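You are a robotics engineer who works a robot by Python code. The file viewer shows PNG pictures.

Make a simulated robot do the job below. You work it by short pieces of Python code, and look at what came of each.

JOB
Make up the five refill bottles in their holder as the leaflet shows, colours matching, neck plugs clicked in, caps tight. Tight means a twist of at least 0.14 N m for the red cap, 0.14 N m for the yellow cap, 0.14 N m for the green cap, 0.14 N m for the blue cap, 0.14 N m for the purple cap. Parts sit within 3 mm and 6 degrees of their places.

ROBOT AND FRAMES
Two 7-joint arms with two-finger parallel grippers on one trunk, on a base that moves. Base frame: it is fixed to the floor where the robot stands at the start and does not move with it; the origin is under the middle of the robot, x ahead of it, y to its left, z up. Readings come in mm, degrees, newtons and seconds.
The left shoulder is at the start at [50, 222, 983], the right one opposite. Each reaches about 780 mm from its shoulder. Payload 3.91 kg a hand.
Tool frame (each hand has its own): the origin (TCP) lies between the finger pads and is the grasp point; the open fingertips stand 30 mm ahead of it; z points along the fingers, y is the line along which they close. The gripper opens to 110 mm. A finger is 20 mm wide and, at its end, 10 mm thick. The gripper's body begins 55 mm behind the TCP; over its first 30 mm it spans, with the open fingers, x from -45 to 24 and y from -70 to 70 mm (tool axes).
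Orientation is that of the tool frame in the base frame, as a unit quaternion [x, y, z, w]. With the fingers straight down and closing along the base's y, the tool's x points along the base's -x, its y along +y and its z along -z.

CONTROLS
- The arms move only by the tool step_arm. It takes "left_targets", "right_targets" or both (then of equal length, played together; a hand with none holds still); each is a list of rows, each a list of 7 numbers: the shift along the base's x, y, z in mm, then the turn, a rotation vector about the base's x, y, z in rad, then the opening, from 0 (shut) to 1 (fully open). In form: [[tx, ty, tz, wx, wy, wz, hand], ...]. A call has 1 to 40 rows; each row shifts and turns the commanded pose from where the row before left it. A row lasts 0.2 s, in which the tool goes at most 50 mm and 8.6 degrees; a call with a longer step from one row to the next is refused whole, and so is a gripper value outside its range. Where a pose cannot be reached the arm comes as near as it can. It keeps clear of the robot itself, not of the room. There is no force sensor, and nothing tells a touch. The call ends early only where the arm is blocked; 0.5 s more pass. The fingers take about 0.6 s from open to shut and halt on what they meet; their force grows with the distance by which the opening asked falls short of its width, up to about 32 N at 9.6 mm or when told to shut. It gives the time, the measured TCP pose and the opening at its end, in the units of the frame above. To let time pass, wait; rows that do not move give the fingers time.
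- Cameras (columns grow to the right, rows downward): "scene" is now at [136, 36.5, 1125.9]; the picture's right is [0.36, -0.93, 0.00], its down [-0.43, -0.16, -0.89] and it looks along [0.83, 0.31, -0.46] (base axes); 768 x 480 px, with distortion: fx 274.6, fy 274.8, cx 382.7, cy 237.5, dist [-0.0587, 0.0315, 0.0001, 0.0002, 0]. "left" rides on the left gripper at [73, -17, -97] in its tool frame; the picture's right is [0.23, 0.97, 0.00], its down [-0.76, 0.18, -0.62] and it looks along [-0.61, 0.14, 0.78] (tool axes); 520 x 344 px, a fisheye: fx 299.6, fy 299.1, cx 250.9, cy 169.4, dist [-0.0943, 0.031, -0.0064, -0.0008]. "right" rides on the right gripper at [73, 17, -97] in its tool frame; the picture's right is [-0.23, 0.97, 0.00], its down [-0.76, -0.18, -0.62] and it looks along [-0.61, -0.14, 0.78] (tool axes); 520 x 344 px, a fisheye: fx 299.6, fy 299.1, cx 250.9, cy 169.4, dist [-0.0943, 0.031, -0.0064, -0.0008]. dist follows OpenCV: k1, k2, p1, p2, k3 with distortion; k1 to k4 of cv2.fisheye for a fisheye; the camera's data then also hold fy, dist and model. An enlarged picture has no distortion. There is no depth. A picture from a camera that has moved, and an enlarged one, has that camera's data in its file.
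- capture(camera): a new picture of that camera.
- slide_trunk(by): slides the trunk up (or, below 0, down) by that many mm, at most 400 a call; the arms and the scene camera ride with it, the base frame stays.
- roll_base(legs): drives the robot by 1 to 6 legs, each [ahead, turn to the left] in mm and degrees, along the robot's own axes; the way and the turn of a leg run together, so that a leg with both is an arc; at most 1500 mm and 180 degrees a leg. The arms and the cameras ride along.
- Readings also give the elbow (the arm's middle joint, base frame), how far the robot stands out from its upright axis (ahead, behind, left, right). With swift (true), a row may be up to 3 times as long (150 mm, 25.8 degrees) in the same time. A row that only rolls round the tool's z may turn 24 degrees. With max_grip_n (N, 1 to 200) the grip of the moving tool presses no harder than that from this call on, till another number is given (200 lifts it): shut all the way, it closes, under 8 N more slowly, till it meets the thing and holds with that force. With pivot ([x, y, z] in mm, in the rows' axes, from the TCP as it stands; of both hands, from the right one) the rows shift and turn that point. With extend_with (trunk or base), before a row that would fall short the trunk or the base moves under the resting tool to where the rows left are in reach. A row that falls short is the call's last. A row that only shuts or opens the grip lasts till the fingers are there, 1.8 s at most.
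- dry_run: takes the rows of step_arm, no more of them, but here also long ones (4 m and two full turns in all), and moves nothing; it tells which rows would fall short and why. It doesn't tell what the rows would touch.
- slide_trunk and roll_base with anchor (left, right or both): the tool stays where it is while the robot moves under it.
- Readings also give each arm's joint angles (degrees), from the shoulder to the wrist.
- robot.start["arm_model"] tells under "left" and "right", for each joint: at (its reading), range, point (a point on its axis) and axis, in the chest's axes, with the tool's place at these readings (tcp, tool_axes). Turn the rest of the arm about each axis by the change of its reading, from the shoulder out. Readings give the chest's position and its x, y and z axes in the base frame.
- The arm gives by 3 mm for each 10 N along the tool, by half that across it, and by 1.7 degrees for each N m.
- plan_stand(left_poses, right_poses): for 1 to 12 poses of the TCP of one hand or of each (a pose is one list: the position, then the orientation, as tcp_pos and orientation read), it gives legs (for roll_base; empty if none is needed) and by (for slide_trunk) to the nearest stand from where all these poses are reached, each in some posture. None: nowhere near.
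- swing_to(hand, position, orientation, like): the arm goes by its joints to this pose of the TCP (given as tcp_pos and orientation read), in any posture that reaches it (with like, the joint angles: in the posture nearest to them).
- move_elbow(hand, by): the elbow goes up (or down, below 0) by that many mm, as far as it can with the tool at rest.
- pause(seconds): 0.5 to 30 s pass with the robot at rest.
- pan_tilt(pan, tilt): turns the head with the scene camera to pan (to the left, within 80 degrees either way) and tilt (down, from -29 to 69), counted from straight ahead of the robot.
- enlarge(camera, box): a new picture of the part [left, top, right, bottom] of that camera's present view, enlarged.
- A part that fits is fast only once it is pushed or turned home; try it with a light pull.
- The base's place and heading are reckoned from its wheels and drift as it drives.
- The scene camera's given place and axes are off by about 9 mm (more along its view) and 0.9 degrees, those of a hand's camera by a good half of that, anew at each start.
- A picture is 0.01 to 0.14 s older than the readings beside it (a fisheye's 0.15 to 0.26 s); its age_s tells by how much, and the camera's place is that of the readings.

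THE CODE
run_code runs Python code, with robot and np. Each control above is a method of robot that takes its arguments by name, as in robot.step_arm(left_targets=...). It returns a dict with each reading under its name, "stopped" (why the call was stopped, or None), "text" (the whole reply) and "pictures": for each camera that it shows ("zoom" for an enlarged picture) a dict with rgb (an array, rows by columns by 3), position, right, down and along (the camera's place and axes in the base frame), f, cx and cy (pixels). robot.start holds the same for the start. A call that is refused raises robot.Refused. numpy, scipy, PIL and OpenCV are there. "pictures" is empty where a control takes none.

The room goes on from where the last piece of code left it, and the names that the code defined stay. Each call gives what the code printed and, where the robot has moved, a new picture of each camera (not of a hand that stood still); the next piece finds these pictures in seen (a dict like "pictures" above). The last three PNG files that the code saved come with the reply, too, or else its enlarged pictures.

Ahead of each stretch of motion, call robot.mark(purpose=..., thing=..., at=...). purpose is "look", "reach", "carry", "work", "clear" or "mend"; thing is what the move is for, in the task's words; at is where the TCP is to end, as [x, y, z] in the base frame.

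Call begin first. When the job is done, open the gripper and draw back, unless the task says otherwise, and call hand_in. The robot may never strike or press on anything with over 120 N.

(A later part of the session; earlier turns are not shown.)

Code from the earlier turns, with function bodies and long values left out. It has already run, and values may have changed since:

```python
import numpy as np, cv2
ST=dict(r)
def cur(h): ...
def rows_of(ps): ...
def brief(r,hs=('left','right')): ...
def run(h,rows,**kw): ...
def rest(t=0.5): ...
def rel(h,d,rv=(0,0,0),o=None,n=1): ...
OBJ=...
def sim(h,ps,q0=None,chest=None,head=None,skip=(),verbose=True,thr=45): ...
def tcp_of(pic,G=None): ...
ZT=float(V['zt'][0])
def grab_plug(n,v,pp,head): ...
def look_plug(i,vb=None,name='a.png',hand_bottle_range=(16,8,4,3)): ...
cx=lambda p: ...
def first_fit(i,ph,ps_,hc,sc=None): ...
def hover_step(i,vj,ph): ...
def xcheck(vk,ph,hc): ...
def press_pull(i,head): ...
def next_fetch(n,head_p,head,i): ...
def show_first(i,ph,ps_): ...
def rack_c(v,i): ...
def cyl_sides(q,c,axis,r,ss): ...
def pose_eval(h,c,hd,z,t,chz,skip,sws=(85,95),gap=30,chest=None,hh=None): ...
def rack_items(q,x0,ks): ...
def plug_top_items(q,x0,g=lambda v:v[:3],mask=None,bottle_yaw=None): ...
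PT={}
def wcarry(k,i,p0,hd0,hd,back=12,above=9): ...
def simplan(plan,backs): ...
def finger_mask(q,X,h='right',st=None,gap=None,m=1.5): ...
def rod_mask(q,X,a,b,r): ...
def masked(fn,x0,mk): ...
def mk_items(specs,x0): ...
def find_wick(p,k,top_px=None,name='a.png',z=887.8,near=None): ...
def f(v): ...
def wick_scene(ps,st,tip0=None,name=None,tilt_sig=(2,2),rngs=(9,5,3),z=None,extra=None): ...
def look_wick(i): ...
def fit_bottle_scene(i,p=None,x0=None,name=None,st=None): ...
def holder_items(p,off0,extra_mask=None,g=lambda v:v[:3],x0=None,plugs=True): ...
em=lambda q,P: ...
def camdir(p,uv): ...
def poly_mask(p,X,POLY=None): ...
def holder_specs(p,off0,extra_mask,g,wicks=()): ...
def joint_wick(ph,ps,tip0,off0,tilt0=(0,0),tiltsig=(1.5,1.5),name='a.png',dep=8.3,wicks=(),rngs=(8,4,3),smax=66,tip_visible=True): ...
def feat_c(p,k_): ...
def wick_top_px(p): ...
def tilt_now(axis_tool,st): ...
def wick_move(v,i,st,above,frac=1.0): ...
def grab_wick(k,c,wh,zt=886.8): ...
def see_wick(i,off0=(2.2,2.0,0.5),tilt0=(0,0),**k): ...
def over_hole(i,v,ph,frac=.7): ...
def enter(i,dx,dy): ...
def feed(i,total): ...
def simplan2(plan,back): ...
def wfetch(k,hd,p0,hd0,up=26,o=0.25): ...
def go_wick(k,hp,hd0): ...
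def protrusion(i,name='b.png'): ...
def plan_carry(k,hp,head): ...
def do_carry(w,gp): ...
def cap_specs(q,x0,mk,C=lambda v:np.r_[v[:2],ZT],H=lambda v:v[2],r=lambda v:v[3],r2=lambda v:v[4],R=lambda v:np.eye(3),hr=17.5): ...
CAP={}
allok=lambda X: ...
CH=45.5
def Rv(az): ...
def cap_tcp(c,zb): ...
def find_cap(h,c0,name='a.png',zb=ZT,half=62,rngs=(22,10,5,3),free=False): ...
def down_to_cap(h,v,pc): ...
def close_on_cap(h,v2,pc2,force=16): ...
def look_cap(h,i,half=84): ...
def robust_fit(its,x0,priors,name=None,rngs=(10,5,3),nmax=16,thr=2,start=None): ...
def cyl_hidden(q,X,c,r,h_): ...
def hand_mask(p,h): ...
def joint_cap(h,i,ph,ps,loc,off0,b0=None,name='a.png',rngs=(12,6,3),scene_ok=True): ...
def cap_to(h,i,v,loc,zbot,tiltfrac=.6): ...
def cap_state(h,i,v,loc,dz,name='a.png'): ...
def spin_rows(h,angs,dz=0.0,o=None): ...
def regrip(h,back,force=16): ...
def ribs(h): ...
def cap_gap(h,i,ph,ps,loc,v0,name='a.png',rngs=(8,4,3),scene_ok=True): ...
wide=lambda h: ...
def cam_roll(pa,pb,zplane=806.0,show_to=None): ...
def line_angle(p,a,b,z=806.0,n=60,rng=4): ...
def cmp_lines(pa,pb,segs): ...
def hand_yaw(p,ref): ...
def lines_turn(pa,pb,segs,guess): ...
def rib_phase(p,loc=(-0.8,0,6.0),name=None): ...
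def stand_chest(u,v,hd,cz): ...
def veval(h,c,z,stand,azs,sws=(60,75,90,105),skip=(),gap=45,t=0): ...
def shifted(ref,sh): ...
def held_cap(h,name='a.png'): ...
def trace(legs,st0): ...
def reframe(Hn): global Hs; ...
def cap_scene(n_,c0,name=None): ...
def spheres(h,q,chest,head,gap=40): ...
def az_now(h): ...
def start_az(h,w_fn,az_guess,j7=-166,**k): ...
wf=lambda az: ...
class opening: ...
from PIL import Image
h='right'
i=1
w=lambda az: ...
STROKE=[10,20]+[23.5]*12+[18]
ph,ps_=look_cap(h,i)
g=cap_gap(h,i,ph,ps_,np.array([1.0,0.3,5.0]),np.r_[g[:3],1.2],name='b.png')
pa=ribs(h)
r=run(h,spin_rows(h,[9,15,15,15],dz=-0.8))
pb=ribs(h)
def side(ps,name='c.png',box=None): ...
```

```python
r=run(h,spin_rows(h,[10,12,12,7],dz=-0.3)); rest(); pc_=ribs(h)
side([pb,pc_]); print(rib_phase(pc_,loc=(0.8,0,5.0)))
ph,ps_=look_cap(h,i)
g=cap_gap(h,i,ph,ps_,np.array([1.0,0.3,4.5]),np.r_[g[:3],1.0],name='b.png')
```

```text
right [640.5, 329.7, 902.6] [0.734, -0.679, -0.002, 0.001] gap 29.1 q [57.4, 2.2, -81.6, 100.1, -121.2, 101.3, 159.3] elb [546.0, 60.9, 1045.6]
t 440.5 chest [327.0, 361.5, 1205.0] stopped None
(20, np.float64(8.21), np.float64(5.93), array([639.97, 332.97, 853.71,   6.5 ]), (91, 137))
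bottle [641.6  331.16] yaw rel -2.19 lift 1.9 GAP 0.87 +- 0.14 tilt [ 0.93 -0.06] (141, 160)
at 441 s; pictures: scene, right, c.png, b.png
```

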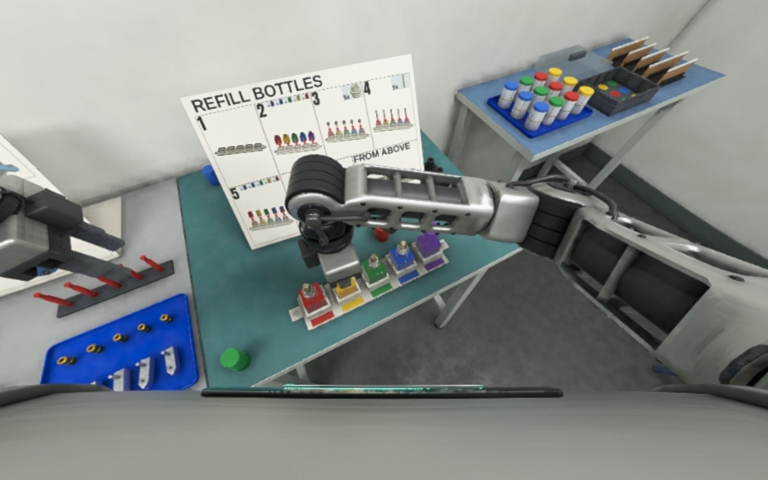

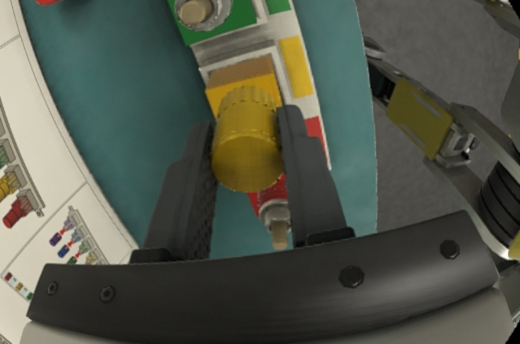

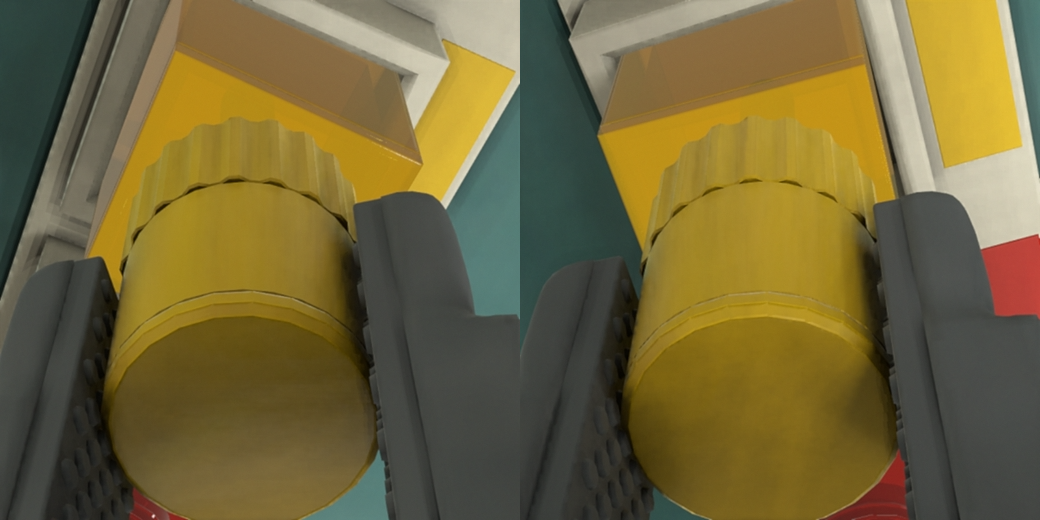

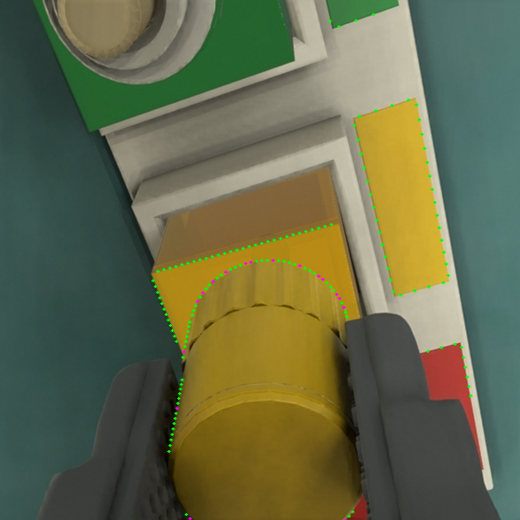

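```python
r=run(h,spin_rows(h,[4.5,4.5])); rest(); pd_=ribs(h)
side([pc_,pd_]); print(rib_phase(pd_,loc=(0.8,0,5.0)), az_now(h))
```

```text
right [640.3, 329.7, 902.6] [-0.68, 0.733, 0.001, 0.001] gap 29.6 q [56.0, 2.1, -80.4, 100.3, -122.6, 102.2, 167.5] elb [542.2, 66.5, 1041.0]
t 441.8 chest [326.8, 361.5, 1205.1] stopped None
(20, np.float64(8.18), np.float64(6.48), array([639.11, 332.23, 853.46,   6.56]), (90, 136)) 265.54184838176616
at 442 s; pictures: scene, right, c.png
```

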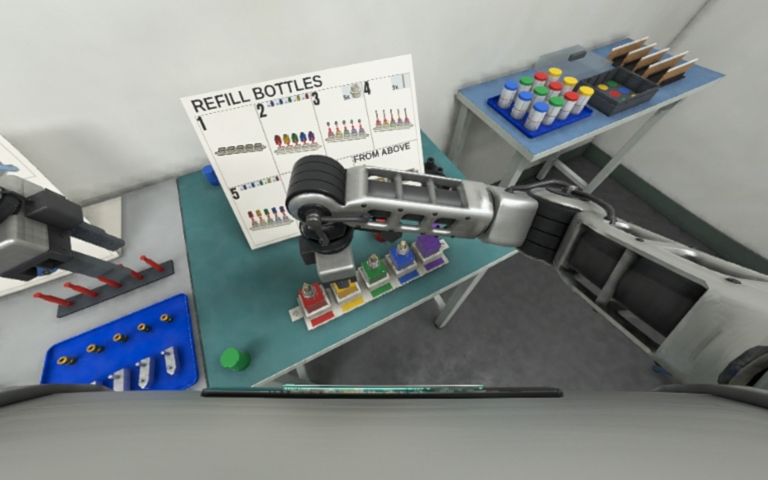

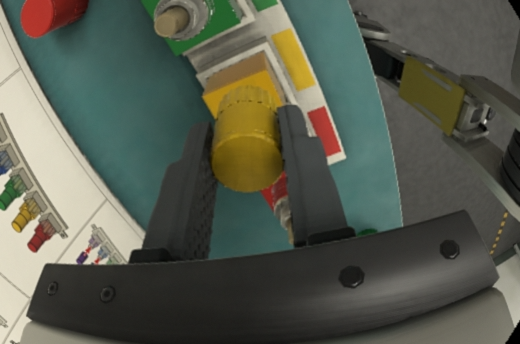

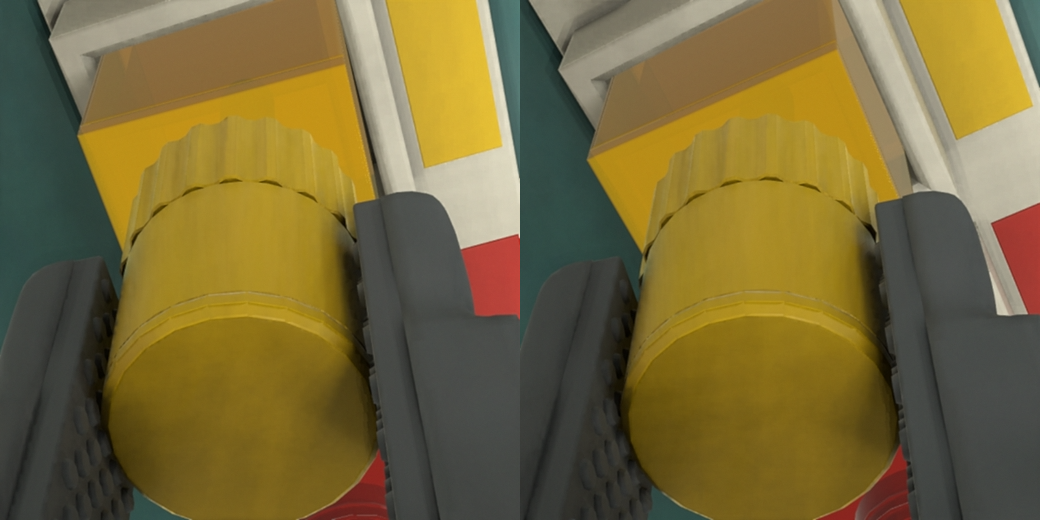

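```python
OBJ['sock1'][2:]=[16,898]
cap_scene('red',CAP['red'],name='a.png')
p0=cur(h)[0]; az0=az_now(h)
def turnpath(h,pts,az0,az1,o0,o1,astep=16,step=45,start=None):
    """vertical tool; positions through pts (list), az from az0 to az1 spread evenly; returns poses"""
    P=np.array([cur(h)[0] if start is None else start]+[np.array(p,float) for p in pts]); L=np.r_[0,np.cumsum(np.linalg.norm(np.diff(P,axis=0),axis=1))]
    N=int(np.ceil(max(L[-1]/step,abs(az1-az0)/astep)+1.5)); w=np.ones(N); w[0]=.45; w[-1]=.35
    if N>=6: w[1]=.9; w[-2]=.8
    s=np.r_[0,np.cumsum(w)/w.sum()]
    from scipy.interpolate import PchipInterpolator
    f=PchipInterpolator(L/L[-1],P)
    return [(f(t),Rv(az0+(az1-az0)*t),o0+(o1-o0)*min(1,t*1.5)) for t in s]
pg=cap_tcp(CAP['red'][:2]+[2,2],ZT); hov=pg+[0,0,42]
up=p0+[0,0,38]
for azp in (445,490,520,550,580,600):
    A=[(p0,Rv(az0),0.39),(up,Rv(az0),0.39)]+turnpath(h,[np.r_[p0[:2]*.6+hov[:2]*.4,952],np.r_[p0[:2]*.1+hov[:2]*.9,930],hov],az0,azp,0.39,0.45,start=up)[1:]+[(pg,Rv(azp),0.45)]
    print(azp%360,end=' '); sim(h,A,skip=('redcap','sock1'),thr=60)
```

```text
red [739.68 223.42  44.77  15.07  15.66] n=68 inl=54 rms=0.60 [165.8 -58.7]
85 rows 15 end q [  70.   11.  -94.   80. -108.   80.  -32.] swiv 97 margins [95. 24. 53. 41. 43.  8.  2.] err 0.0 {'leaf': (38, 14), 'sock0': (39, 0), 'sock2': (28, 4), 'sock3': (23, 14), 'sock4': (51, 14)}
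130 rows 18 end q [  72.   11.  -96.   80. -106.   78.  -77.] swiv 94 margins [93. 24. 51. 41. 43.  8.  2.] err 0.0 {'leaf': (43, 17), 'sock0': (39, 0), 'sock2': (28, 4), 'sock3': (24, 14), 'sock4': (35, 17)}
160 rows 20 end q [  73.   11.  -98.   80. -105.   77. -106.] swiv 92 margins [92. 24. 49. 41. 43.  8.  2.] err 0.0 {'leaf': (54, 19), 'sock0': (39, 0), 'sock2': (27, 4), 'sock3': (25, 14), 'sock4': (36, 19)}
190 rows 22 end q [  74.   10.  -99.   80. -103.   76. -136.] swiv 91 margins [91. 24. 48. 41. 43.  8.  2.] err 0.0 {'sock0': (39, 0), 'sock2': (26, 12), 'sock3': (26, 15), 'sock4': (48, 17)}
220 rows 24 end q [  75.   10. -101.   80. -102.   75. -166.] swiv 89 margins [90. 24. 46. 41. 43.  8.  2.] err 0.0 {'leaf': (48, 23), 'sock0': (39, 0), 'sock2': (26, 13), 'sock3': (27, 15), 'sock4': (41, 23)}
240 rows 25 end q [  76.   10. -101.   80. -102.   74. -186.] swiv 88 margins [ 89.  24.  46.  41.  43.   8. -14.] err 0.0 {'leaf': (42, 24), 'sock0': (39, 0), 'sock2': (26, 13), 'sock3': (28, 15), 'sock4': (37, 24)}
at 442 s; pictures: a.png
```

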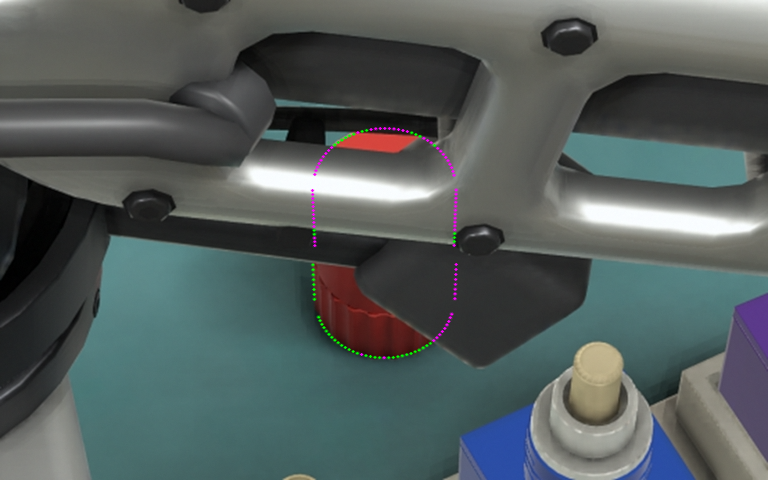

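```python
azp=549
def mkA(astep):
    A=[(p0,Rv(az0),0.0),(p0,Rv(az0),0.39),(p0+[0,0,12],Rv(az0+astep*.5),0.39),(p0+[0,0,30],Rv(az0+astep*1.4),0.39)]
    A[0]=(p0,cur(h)[1],0.0); A[1]=(p0,cur(h)[1],0.39)
    B=turnpath(h,[np.r_[p0[:2]*.9+hov[:2]*.1,948],np.r_[p0[:2]*.55+hov[:2]*.45,952],np.r_[p0[:2]*.08+hov[:2]*.92,928],hov],az0+astep*1.4,azp,0.39,0.45,start=p0+[0,0,30],astep=astep)
    return A+B[2:]
A=mkA(15); sim(h,A,skip=('redcap','sock1'),thr=60); print(np.round(np.array(rows_of(A))[:,[0,1,2,5,6]],2))
robot.mark(purpose='clear',thing='yellow cap',at=[float(x) for x in p0+[0,0,30]])
rows=rows_of(A)
run(h,rows[:1])
robot.mark(purpose='reach',thing='red cap',at=[float(x) for x in pg])
try:
    r=run(h,rows[1:])
except robot.Refused as e:
    print('refused',e)
```

```text
rows 21 end q [  78.   12.  -97.   84. -100.   79. -134.] swiv 90 margins [91. 25. 50. 41. 41. 12.  4.] err 0.0 {'sock0': (38, 0), 'sock2': (27, 12), 'sock3': (27, 15), 'sock4': (49, 17)}
[[ 0.    0.    0.    0.    0.39]
 [ 0.    0.   12.    0.13  0.39]
 [ 0.    0.   18.    0.24  0.39]
 [ 6.21 -6.39 12.05  0.35  0.4 ]
 [ 5.43 -5.58  3.76  0.26  0.4 ]
 [ 6.4  -6.59  1.36  0.26  0.41]
 [ 7.14 -7.34  1.03  0.26  0.41]
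 [ 7.48 -7.7   0.71  0.26  0.42]
 [ 7.45 -7.66  0.39  0.26  0.42]
 [ 7.07 -7.27  0.06  0.26  0.43]
 [ 7.33 -7.54 -0.92  0.26  0.43]
 [ 7.68 -7.9  -2.06  0.26  0.44]
 [ 7.69 -7.91 -3.02  0.26  0.44]
 [ 7.33 -7.54 -3.82  0.26  0.45]
 [ 6.62 -6.81 -4.45  0.26  0.45]
 [ 5.56 -5.72 -4.91  0.26  0.45]
 [ 4.15 -4.26 -5.21  0.26  0.45]
 [ 3.2  -3.29 -7.33  0.26  0.45]
 [ 2.62 -2.69 -9.93  0.26  0.45]
 [ 1.54 -1.58 -8.92  0.21  0.45]
 [ 0.49 -0.5  -3.99  0.09  0.45]]
right [640.4, 330.6, 901.9] [-0.676, 0.737, 0.001, 0.0] gap 43.4 q [55.9, 2.2, -80.4, 100.2, -122.8, 102.2, 167.9] elb [542.2, 65.4, 1042.7]
t 442.8 chest [327.0, 361.5, 1205.0] stopped None
refused row 2 steps farther than a row can; nothing moved
at 443 s; pictures: scene, right
```

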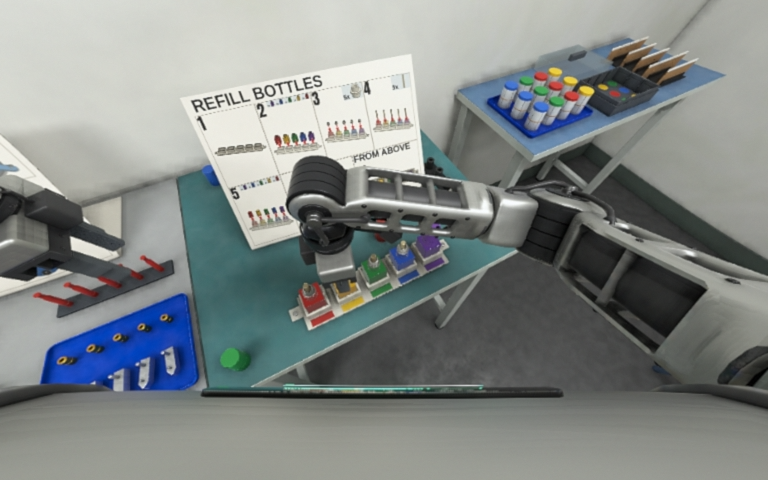

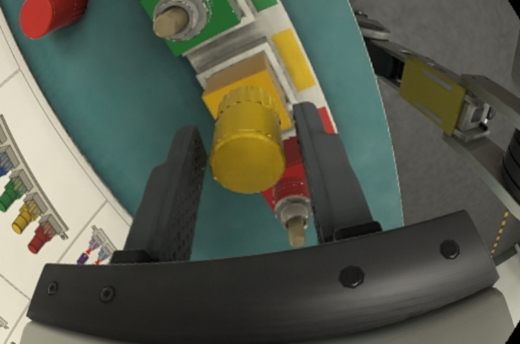

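```python
p0=cur(h)[0]; az0=az_now(h)
A=[(p0,cur(h)[1],0.39),(p0+[0,0,10],Rv(az0+5),0.39),(p0+[0,0,24],Rv(az0+13),0.39)]+turnpath(h,[np.r_[p0[:2]*.97+hov[:2]*.03,943],np.r_[p0[:2]*.55+hov[:2]*.45,952],np.r_[p0[:2]*.08+hov[:2]*.92,928],hov],az0+13-3.7,azp,0.39,0.45,start=p0+[0,0,24],astep=8.35)[2:]
rows=rows_of(A); R_=np.array(rows); print(len(rows),np.degrees(np.linalg.norm(R_[:,3:6],axis=1)).max()); sim(h,A,skip=('redcap',),thr=40)
print(np.round(np.array([a[0] for a in A[:10]]),1))
```

```text
36 8.198327431393418
rows 36 end q [  78.   12.  -97.   84. -100.   80. -134.] swiv 91 margins [91. 25. 50. 41. 42. 11.  6.] err 0.0 {'sock0': (38, 0), 'sock1': (-1, 0), 'sock2': (26, 9), 'sock3': (27, 26)}
[[640.4 330.6 901.9]
 [640.4 330.6 911.9]
 [640.4 330.6 925.9]
 [641.3 329.7 934.8]
 [642.3 328.6 940.4]
 [643.7 327.2 943.2]
 [645.6 325.2 944.8]
 [648.2 322.5 946.1]
 [651.5 319.1 947.4]
 [655.3 315.1 948.5]]
at 443 s; pictures: none, as the robot has not moved
```

```python
r=run(h,rows); rest()
v,pc=find_cap(h,np.r_[CAP['red'][:2]+[2,2]],free=True)
```

```text
right [741.0, 225.6, 899.0] [-0.08, 0.997, 0.0, 0.0] gap 49.2 q [79.4, 11.5, -98.1, 83.8, -99.3, 78.9, -133.7] elb [565.4, 4.9, 1146.2]
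t 450.5 chest [326.9, 361.9, 1204.2] stopped None
cap [739.58 224.91 800.7   15.23  15.68] n=129 inl=96 rms=0.63 in tool [ 2.75 -2.46 51.76]
at 451 s; pictures: scene, right, a.png
```

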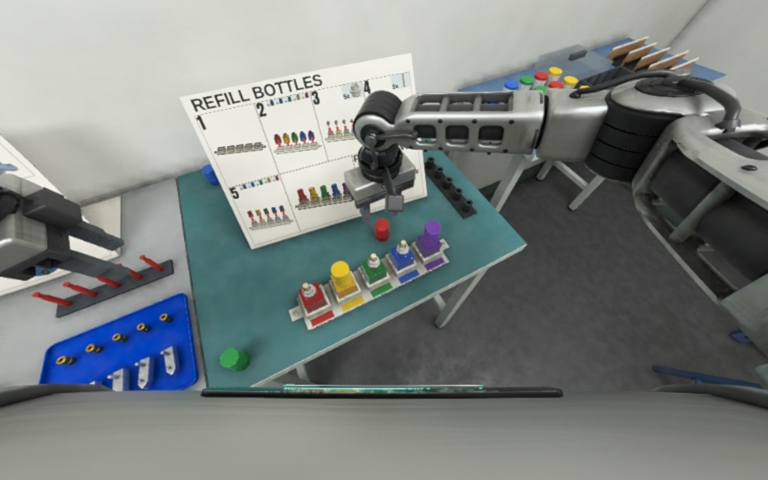

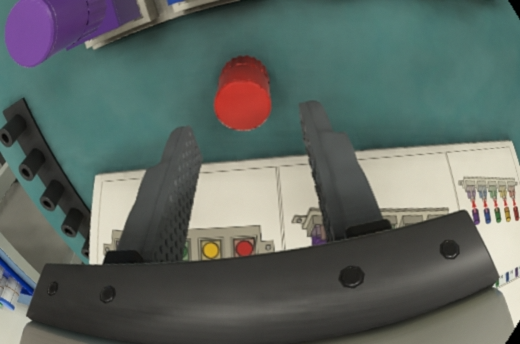

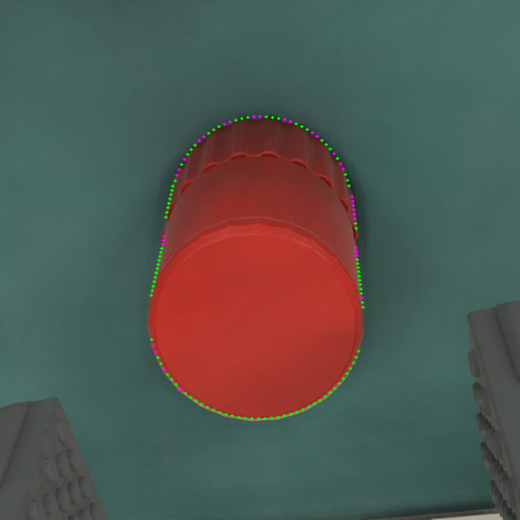

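```python
v2,pc2=down_to_cap(h,v,pc)
st=tcp_of(pc2); l=st[1].inv().apply(v2[:3]+[0,0,CH]-st[0]); print(l)
if np.abs(l[:2]).max()<3 and 5<l[2]<11: r=close_on_cap(h,v2,pc2,force=24)
```

```text
tool lean [ 0.12 -0.06] [ -2.28  -2.77 -43.77]
right [740.8, 223.6, 852.6] [-0.079, 0.997, 0.0, -0.001] gap 49.2 q [75.1, 10.6, -100.7, 80.2, -102.5, 74.6, -134.9] elb [564.2, 11.3, 1124.0]
t 452.1 chest [326.9, 361.8, 1204.2] stopped None
cap [739.11 224.62 800.61  15.11  15.66] n=127 inl=84 rms=0.59 in tool [ 0.65 -0.11  6.74]
[ 0.65 -0.11  6.74]
right [740.9, 223.4, 852.9] [-0.079, 0.997, 0.0, -0.001] gap 29.2 q [75.2, 10.7, -100.7, 80.3, -102.5, 74.6, -134.8] elb [564.2, 11.3, 1124.0]
t 453.9 chest [326.9, 361.8, 1204.2] stopped None
at 454 s; pictures: scene, right, b.png
```

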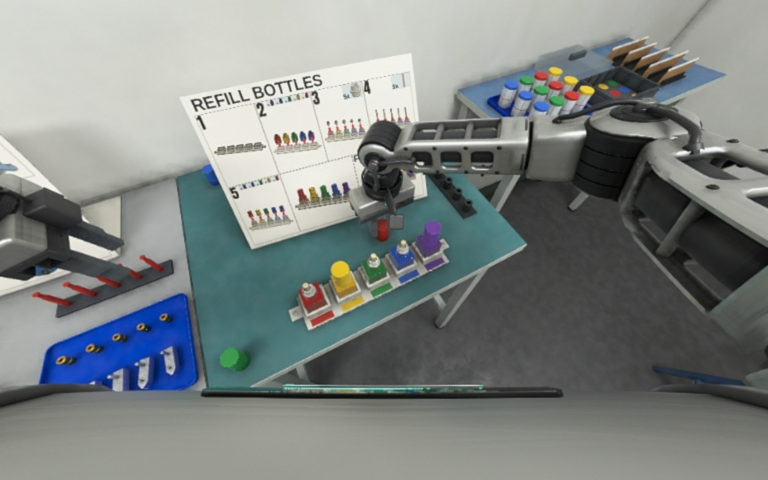

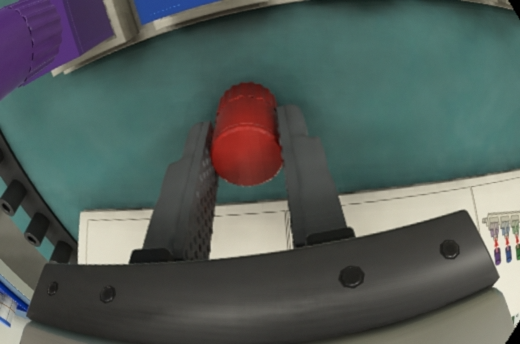

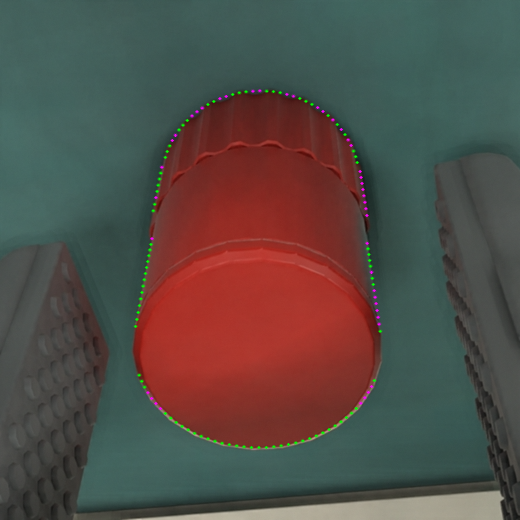

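```python
OBJ.pop('redcap',None); i=0
p0=cur(h)[0]; az0=az_now(h); ps=cap_tcp(PT[i][:2]+[0,1],896.5)+[0,0,-1]
mk=lambda az: turnpath(h,[p0+[-2,6,55],np.r_[p0[:2]*.8+ps[:2]*.2+[12,8],965],np.r_[p0[:2]*.4+ps[:2]*.6+[12,8],980],np.r_[p0[:2]*.05+ps[:2]*.95,970],ps],az0,az,0,0,astep=8.2,step=42)
az=255
for k in range(3):
    q,mg,wo,err=sim(h,mk(az),verbose=False); az+=q[6]+165
A=mk(az); print(az); q1,*_=sim(h,A); print(np.round([a[0] for a in A]))
pz=cap_tcp(PT[i][:2],856)
P2=[A[-1],(pz,Rv(az),0.26)]+[(pz,Rv(az-a),0.26) for a in np.arange(15,331,15)]
q2,mg,wo,err=sim(h,P2,q0=q1,skip=('sock0',))
rows=rows_of(A)+rows_of(P2); print(len(rows)); print(robot.dry_run(right_targets=rows[:40])['text'])
```

```text
252.2420987318015
rows 10 end q [  84.   -9.  -98.   96.  -96.   84. -165.] swiv 89 margins [83. 14. 47. 48. 62. 29.  7.] err 0.0 {'sock0': (26, 9), 'sock1': (44, 9)}
[[741. 223. 853.]
 [741. 224. 870.]
 [739. 228. 901.]
 [737. 240. 936.]
 [732. 262. 963.]
 [720. 289. 973.]
 [698. 320. 979.]
 [674. 349. 979.]
 [647. 375. 974.]
 [635. 389. 963.]
 [633. 393. 949.]]
rows 23 end q [  46.  -11.  -74.   94. -135.  111.  148.] swiv 137 margins [87. 12. 45. 49. 29.  4.  6.] err 0.0 {'sock1': (14, 17)}
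33
every row is in reach
at 454 s; pictures: scene
```

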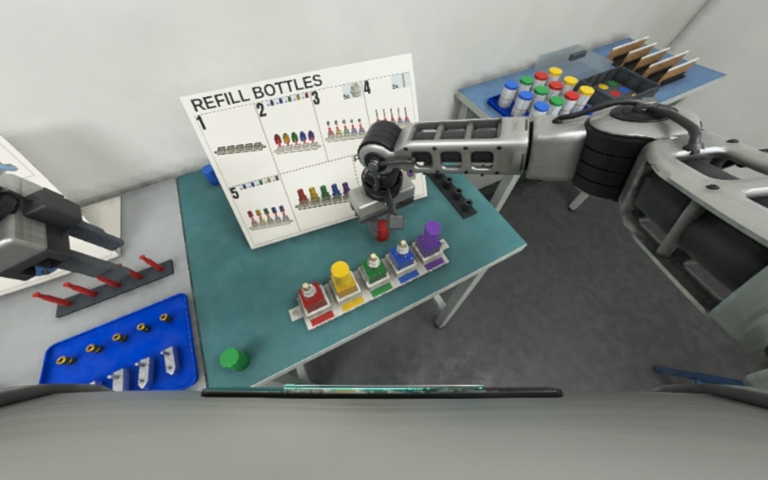

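```python
robot.mark(purpose='carry',thing='red cap',at=[float(x) for x in cap_tcp(PT[0][:2],861.5)])
r=run(h,rows_of(A)); rest()
ph,ps_=look_cap(h,i)
vj,loc=joint_cap(h,i,ph,ps_,(0.5,0,7.0),(-1.5,2,1.5))
```

```text
right [630.3, 393.4, 948.8] [-0.588, 0.809, 0.0, -0.001] gap 29.1 q [84.5, -9.6, -98.0, 95.9, -96.0, 83.6, -164.4] elb [597.7, 108.5, 1174.6]
t 456.9 chest [326.9, 361.8, 1204.2] stopped None
bottle [632.87 392.09   8.68] cap [631.12 392.13 895.65] tilt [0.13 0.43] off [-1.39  1.03  0.2 ] in tool [ 0.63 -0.28  6.75] (300, 321) sd [0.06 0.05 0.14 0.12 0.13]
to axis [ 1.74 -0.05] above shoulder 44.28
at 457 s; pictures: scene, right, a.png
```

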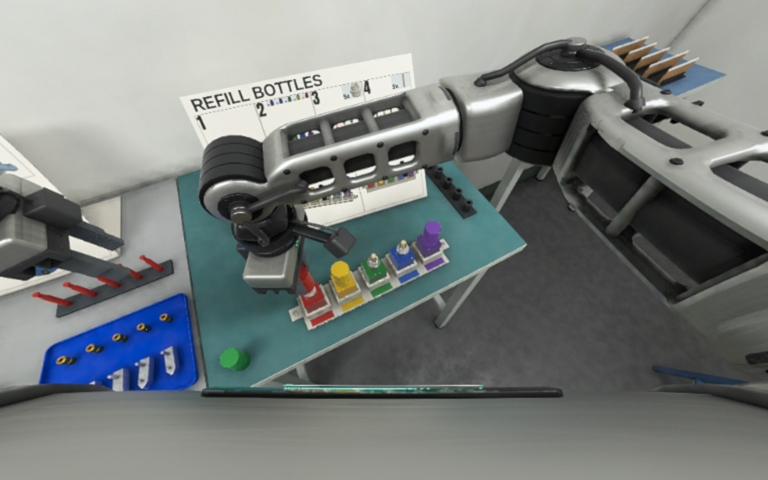

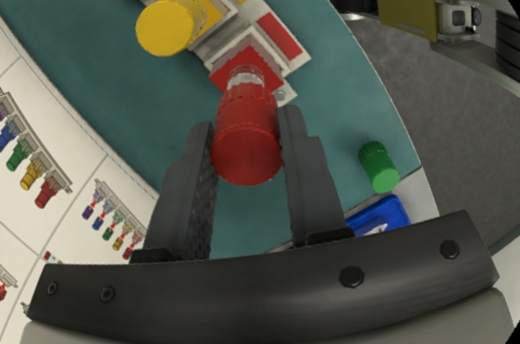

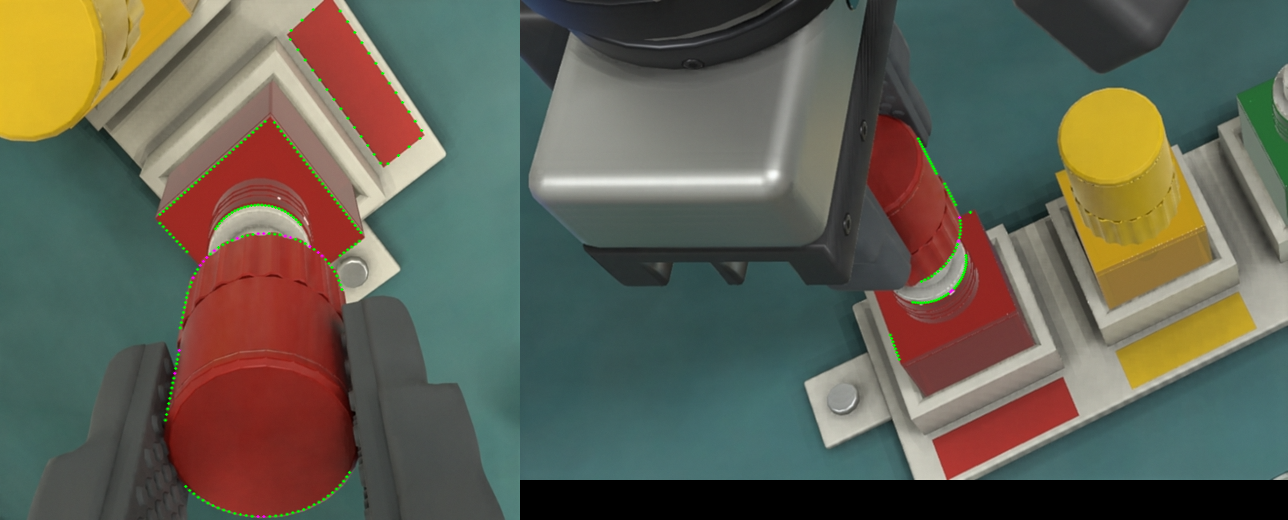

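```python
vk,loc,ph,ps_=cap_to(h,i,vj,loc,872.0)
```

```text
right [632.1, 392.4, 925.6] [-0.588, 0.809, 0.001, -0.001] gap 29.1 q [82.4, -9.7, -100.6, 94.5, -98.2, 81.4, -165.0] elb [597.5, 107.7, 1160.9]
t 458.3 chest [326.9, 361.8, 1204.2] stopped None
bottle [632.79 392.16   8.65] cap [632.16 391.16 872.16] tilt [-0.33  1.01] off [-1.5   1.58  0.73] in tool [ 0.75 -0.23  6.59] (211, 237) sd [0.07 0.05 0.16 0.12 0.14]
to axis [0.64 1.  ] above shoulder 20.79
at 459 s; pictures: scene, right, a.png
```

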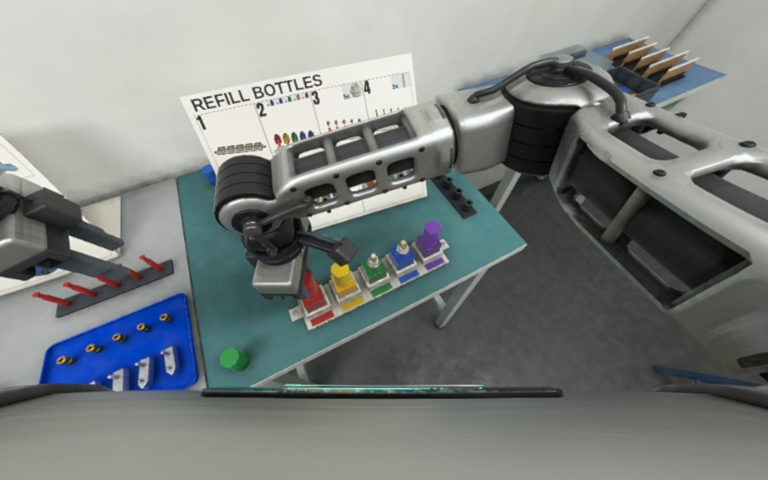

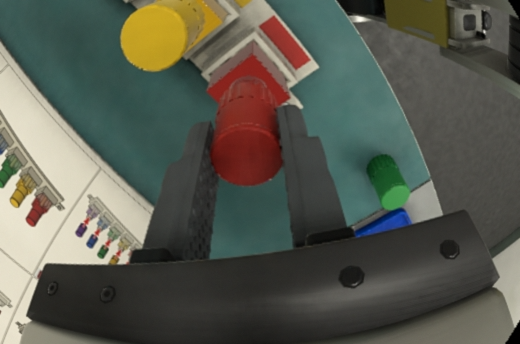

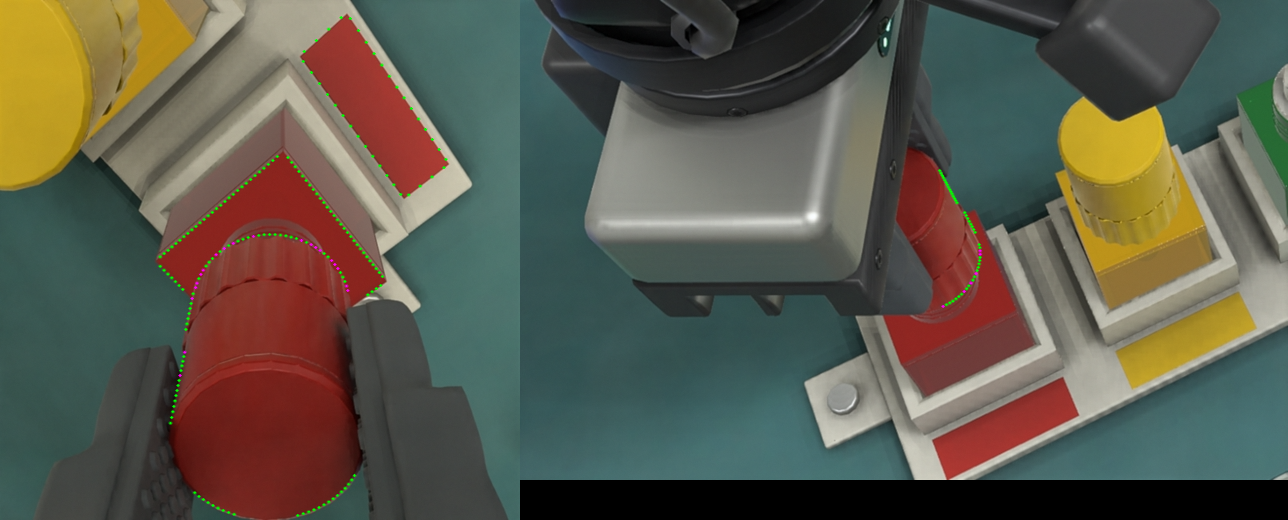

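```python
run(h,rel(h,(0.4,0.8,-1))+rel(h,(0,0,-4.5))+rel(h,(0,0,-4))+rel(h,(0,0,-2.3))); rest()
vk2,loc2,ph,ps_=cap_state(h,i,vk,loc,-10.5)
g=cap_gap(h,i,ph,ps_,loc2,np.r_[vk2[:3],10.5],name='b.png')
```

```text
right [633.0, 393.7, 920.0] [-0.588, 0.809, 0.001, -0.002] gap 29.2 q [81.8, -10.1, -101.2, 93.3, -98.4, 81.0, -165.6] elb [597.7, 114.2, 1159.6]
t 459.9 chest [326.5, 361.3, 1203.2] stopped None
bottle [633.3  392.17   8.56] cap [633.11 391.82 861.71] tilt [-0.54  1.02] off [-1.5   0.95  2.17] in tool [ 0.93 -0.16  6.46] (207, 230) sd [0.07 0.04 0.17 0.13 0.14]
to axis [0.19 0.35] above shoulder 10.34
bottle [632.44 391.65] yaw rel -0.17 lift 0.48 GAP 9.44 +- 0.14 tilt [-0.33  0.86] (264, 286)
at 460 s; pictures: scene, right, a.png, b.png
```

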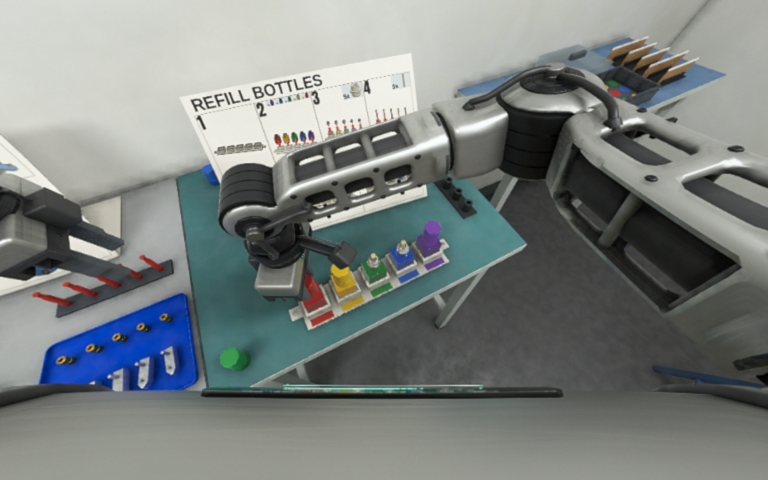

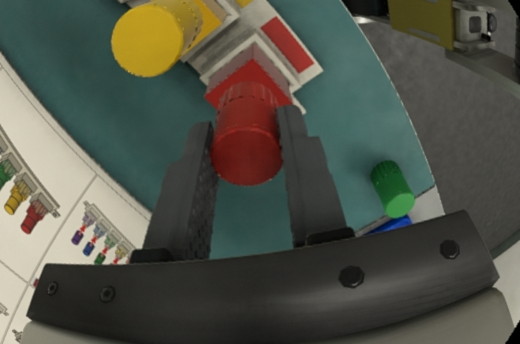

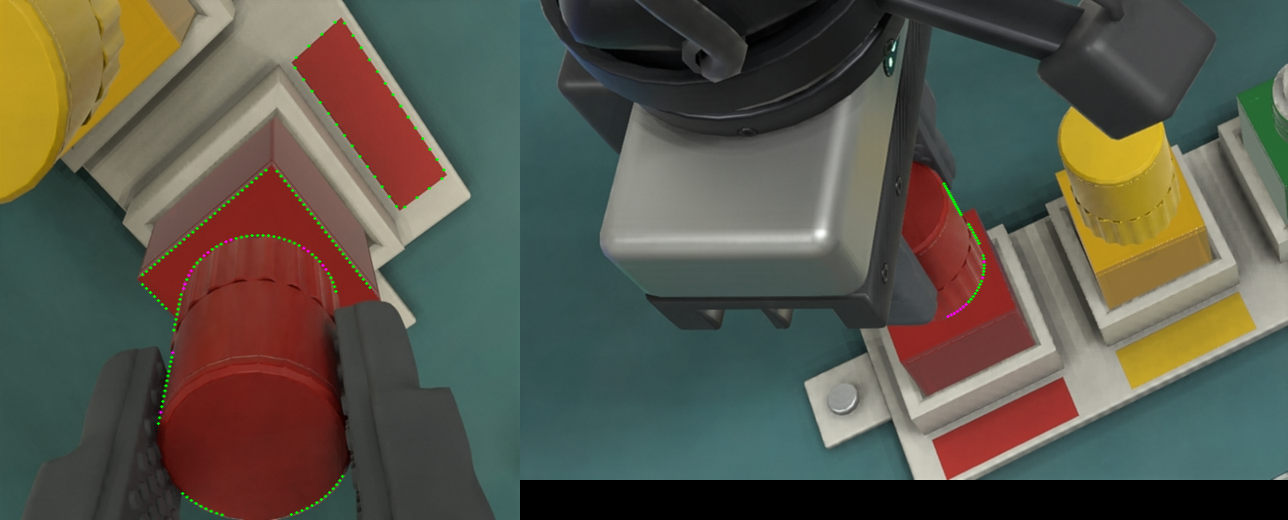

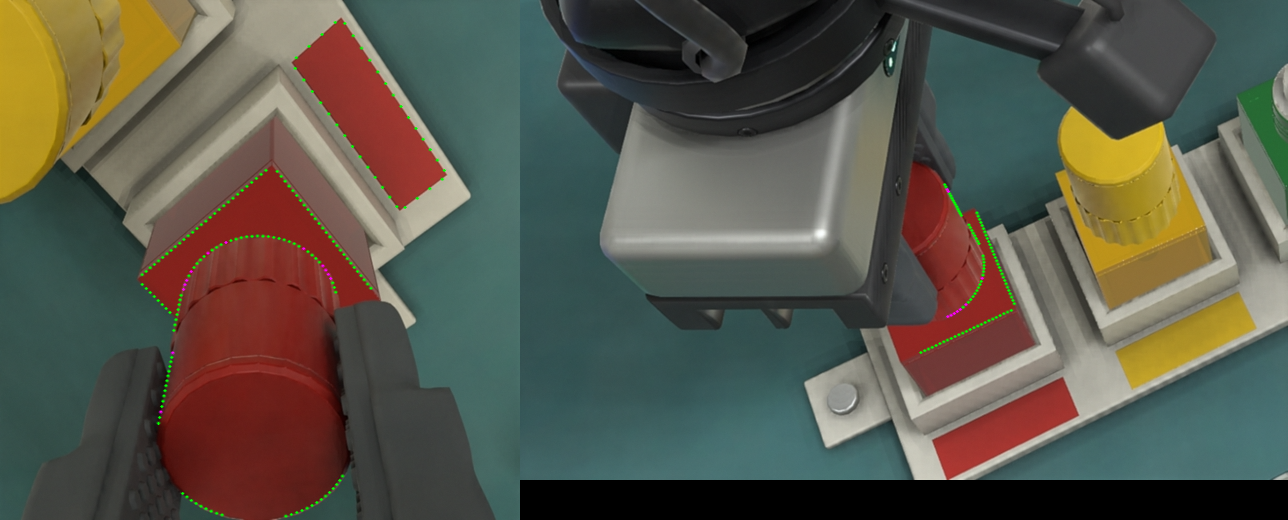

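```python
brief(ST,(h,))
robot.mark(purpose='work',thing='red cap',at=[633.0,393.5,904.0])
r=run(h,spin_rows(h,STROKE,dz=-3.6)); rest(); brief(ST,(h,))
ph,ps_=look_cap(h,i)
g=cap_gap(h,i,ph,ps_,loc2,np.r_[g[:3],6.7],name='b.png')
```

```text
right [631.8, 393.7, 915.0] [-0.588, 0.809, -0.001, -0.002] gap 29.2 q [81.5, -10.1, -101.8, 93.3, -98.9, 80.5, -165.4] elb [598.3, 114.4, 1158.6]
t 460.4 chest [327.0, 361.5, 1202.9] stopped None
right [632.1, 393.4, 911.4] [0.778, -0.628, 0.001, 0.003] gap 29.1 q [56.9, -9.2, -82.7, 93.1, -122.7, 103.1, 155.7] elb [558.3, 121.5, 1049.7]
t 463.8 chest [326.4, 361.4, 1204.1] stopped None
right [632.3, 393.4, 911.4] [0.777, -0.629, 0.0, 0.004] gap 29.1 q [56.9, -9.2, -82.7, 93.0, -122.7, 103.2, 155.8] elb [555.7, 119.7, 1049.5]
t 464.3 chest [326.5, 361.4, 1204.0] stopped None
bottle [632.44 392.96] yaw rel -0.02 lift 0.34 GAP 6.84 +- 0.16 tilt [0.8  0.49] (181, 201)
at 464 s; pictures: scene, right, b.png
```

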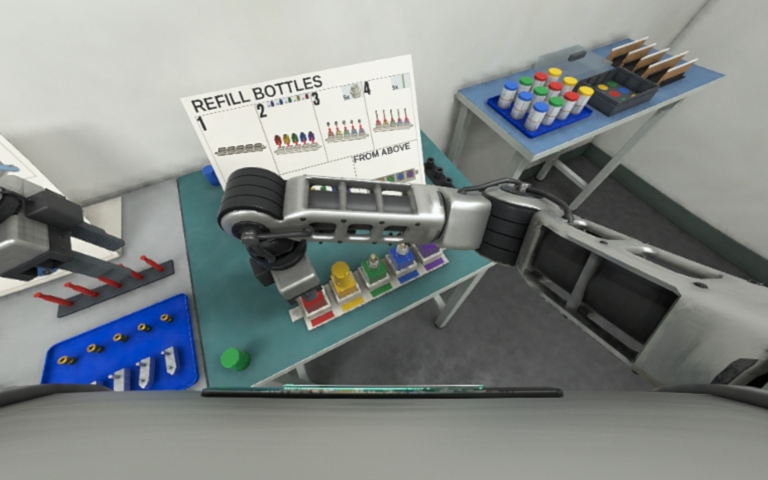

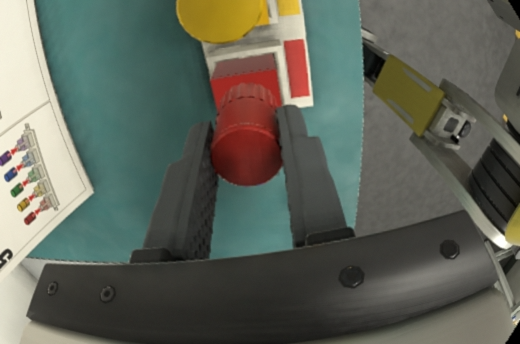

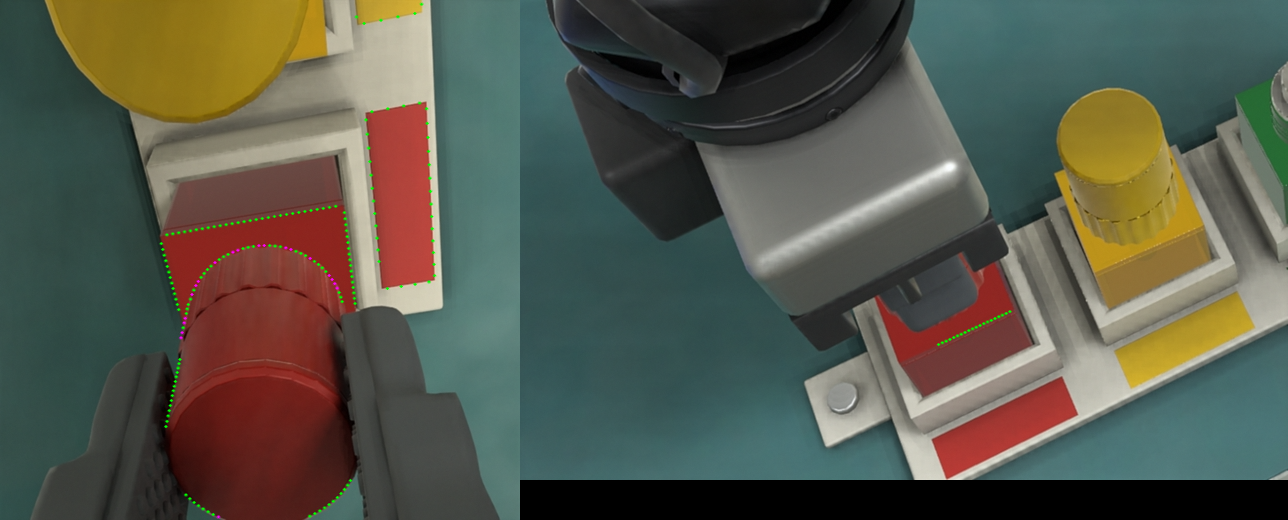

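```python
for k,gg in ((2,3.9),(3,1.2)):
    r=regrip(h,330,force=24)
    assert abs(r['right_finger_gap']-29.2)<1.2 and not r['stopped']
    r=run(h,spin_rows(h,STROKE,dz=-3.0)); rest()
    assert not r['stopped']
    ph,ps_=look_cap(h,i)
    g=cap_gap(h,i,ph,ps_,np.array([0.8,0,5.0]),np.r_[g[:3],gg],name='b%d.png'%k)
    assert abs(g[3]-gg)<1.2
```

```text
right [632.7, 392.7, 910.7] [-0.59, 0.807, 0.001, 0.0] gap 29.2 q [84.4, -11.0, -105.3, 93.0, -96.3, 76.1, -165.3] elb [597.0, 118.1, 1169.9]
t 469.2 chest [326.0, 361.5, 1204.4] stopped None
right [632.5, 392.9, 907.6] [0.778, -0.628, 0.001, 0.003] gap 29.2 q [57.8, -8.9, -84.1, 92.9, -121.8, 101.5, 156.3] elb [561.1, 120.3, 1051.4]
t 472.7 chest [325.8, 361.4, 1204.5] stopped None
bottle [632.61 393.02] yaw rel -0.04 lift 1.5 GAP 4.33 +- 0.15 tilt [1.06 0.37] (153, 172)
right [633.3, 393.0, 908.1] [-0.59, 0.808, 0.0, 0.0] gap 29.2 q [83.7, -11.0, -105.6, 92.8, -97.1, 76.0, -165.2] elb [600.0, 117.6, 1168.3]
t 478.3 chest [326.9, 360.5, 1206.8] stopped None
right [630.4, 393.4, 904.2] [0.779, -0.627, 0.002, 0.003] gap 29.2 q [58.5, -9.0, -85.3, 92.5, -121.1, 100.4, 156.6] elb [561.5, 117.6, 1051.0]
t 481.8 chest [325.8, 360.9, 1204.9] stopped None
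bottle [632.7  393.19] yaw rel -0.3 lift 1.21 GAP 1.66 +- 0.14 tilt [1.12 0.45] (157, 175)
at 482 s; pictures: scene, right, b2.png, b3.png
```

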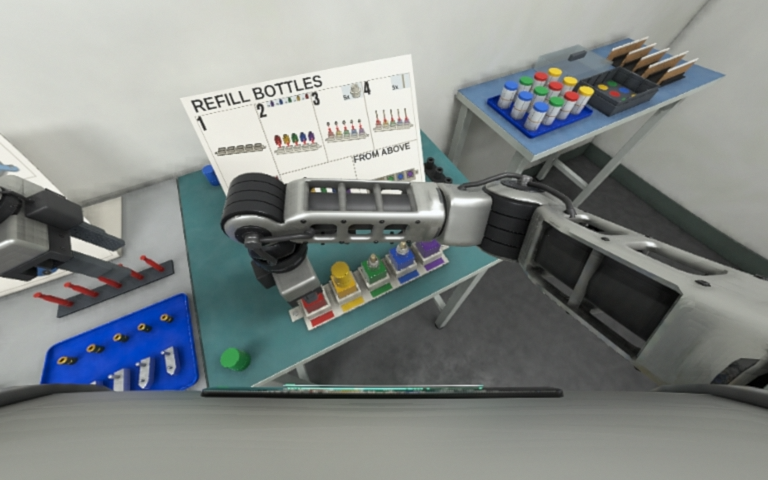

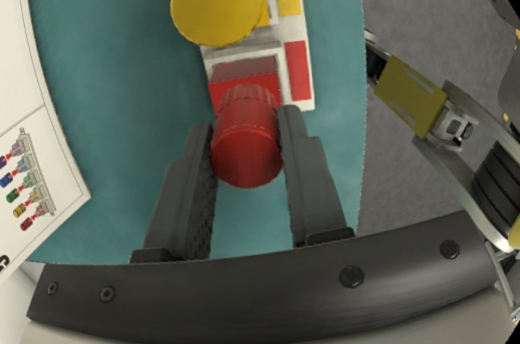

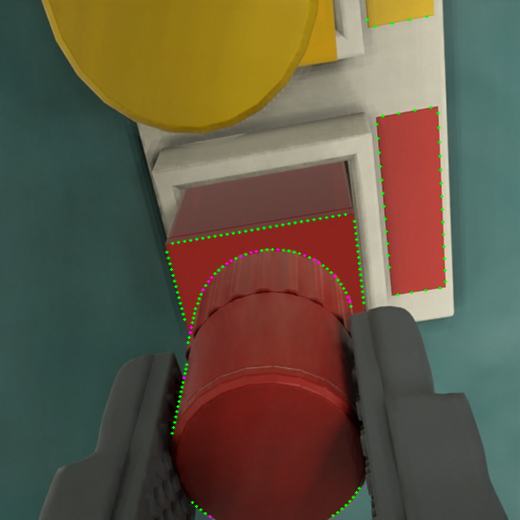

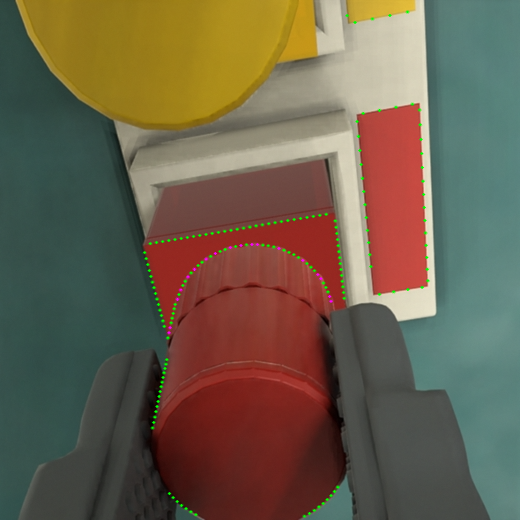

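```python
r=regrip(h,170,force=24); rest(); pa=ribs(h); a0=az_now(h)
assert abs(r['right_finger_gap']-29.2)<1.2 and not r['stopped']
r=run(h,spin_rows(h,[10,20,20,20,16,12,10],dz=-1.1)+spin_rows(h,[9])); rest(); pb=ribs(h); a1=az_now(h)
side([pa,pb]); print(a0,a1)
for p in (pa,pb): print(rib_phase(p,loc=(0.8,0,5.0)))
```

```text
right [633.4, 392.1, 904.1] [0.692, 0.722, -0.001, -0.001] gap 29.6 q [76.0, -9.2, -99.4, 92.8, -104.2, 83.8, -7.0] elb [593.0, 107.2, 1131.8]
t 485.7 chest [326.4, 361.8, 1204.0] stopped None
right [632.7, 392.0, 903.2] [0.978, -0.21, 0.002, 0.002] gap 29.5 q [65.4, -8.5, -90.8, 92.7, -114.4, 94.2, 106.3] elb [573.8, 111.0, 1080.9]
t 488.2 chest [326.5, 361.6, 1203.8] stopped None
92.4308516413657 335.40270647490456
(20, np.float64(8.06), np.float64(8.75), array([632.21, 396.28, 854.05,   9.35]), (99, 134))
(20, np.float64(7.82), np.float64(5.69), array([630.19, 394.47, 854.99,   5.52]), (82, 155))
at 489 s; pictures: scene, right, c.png
```

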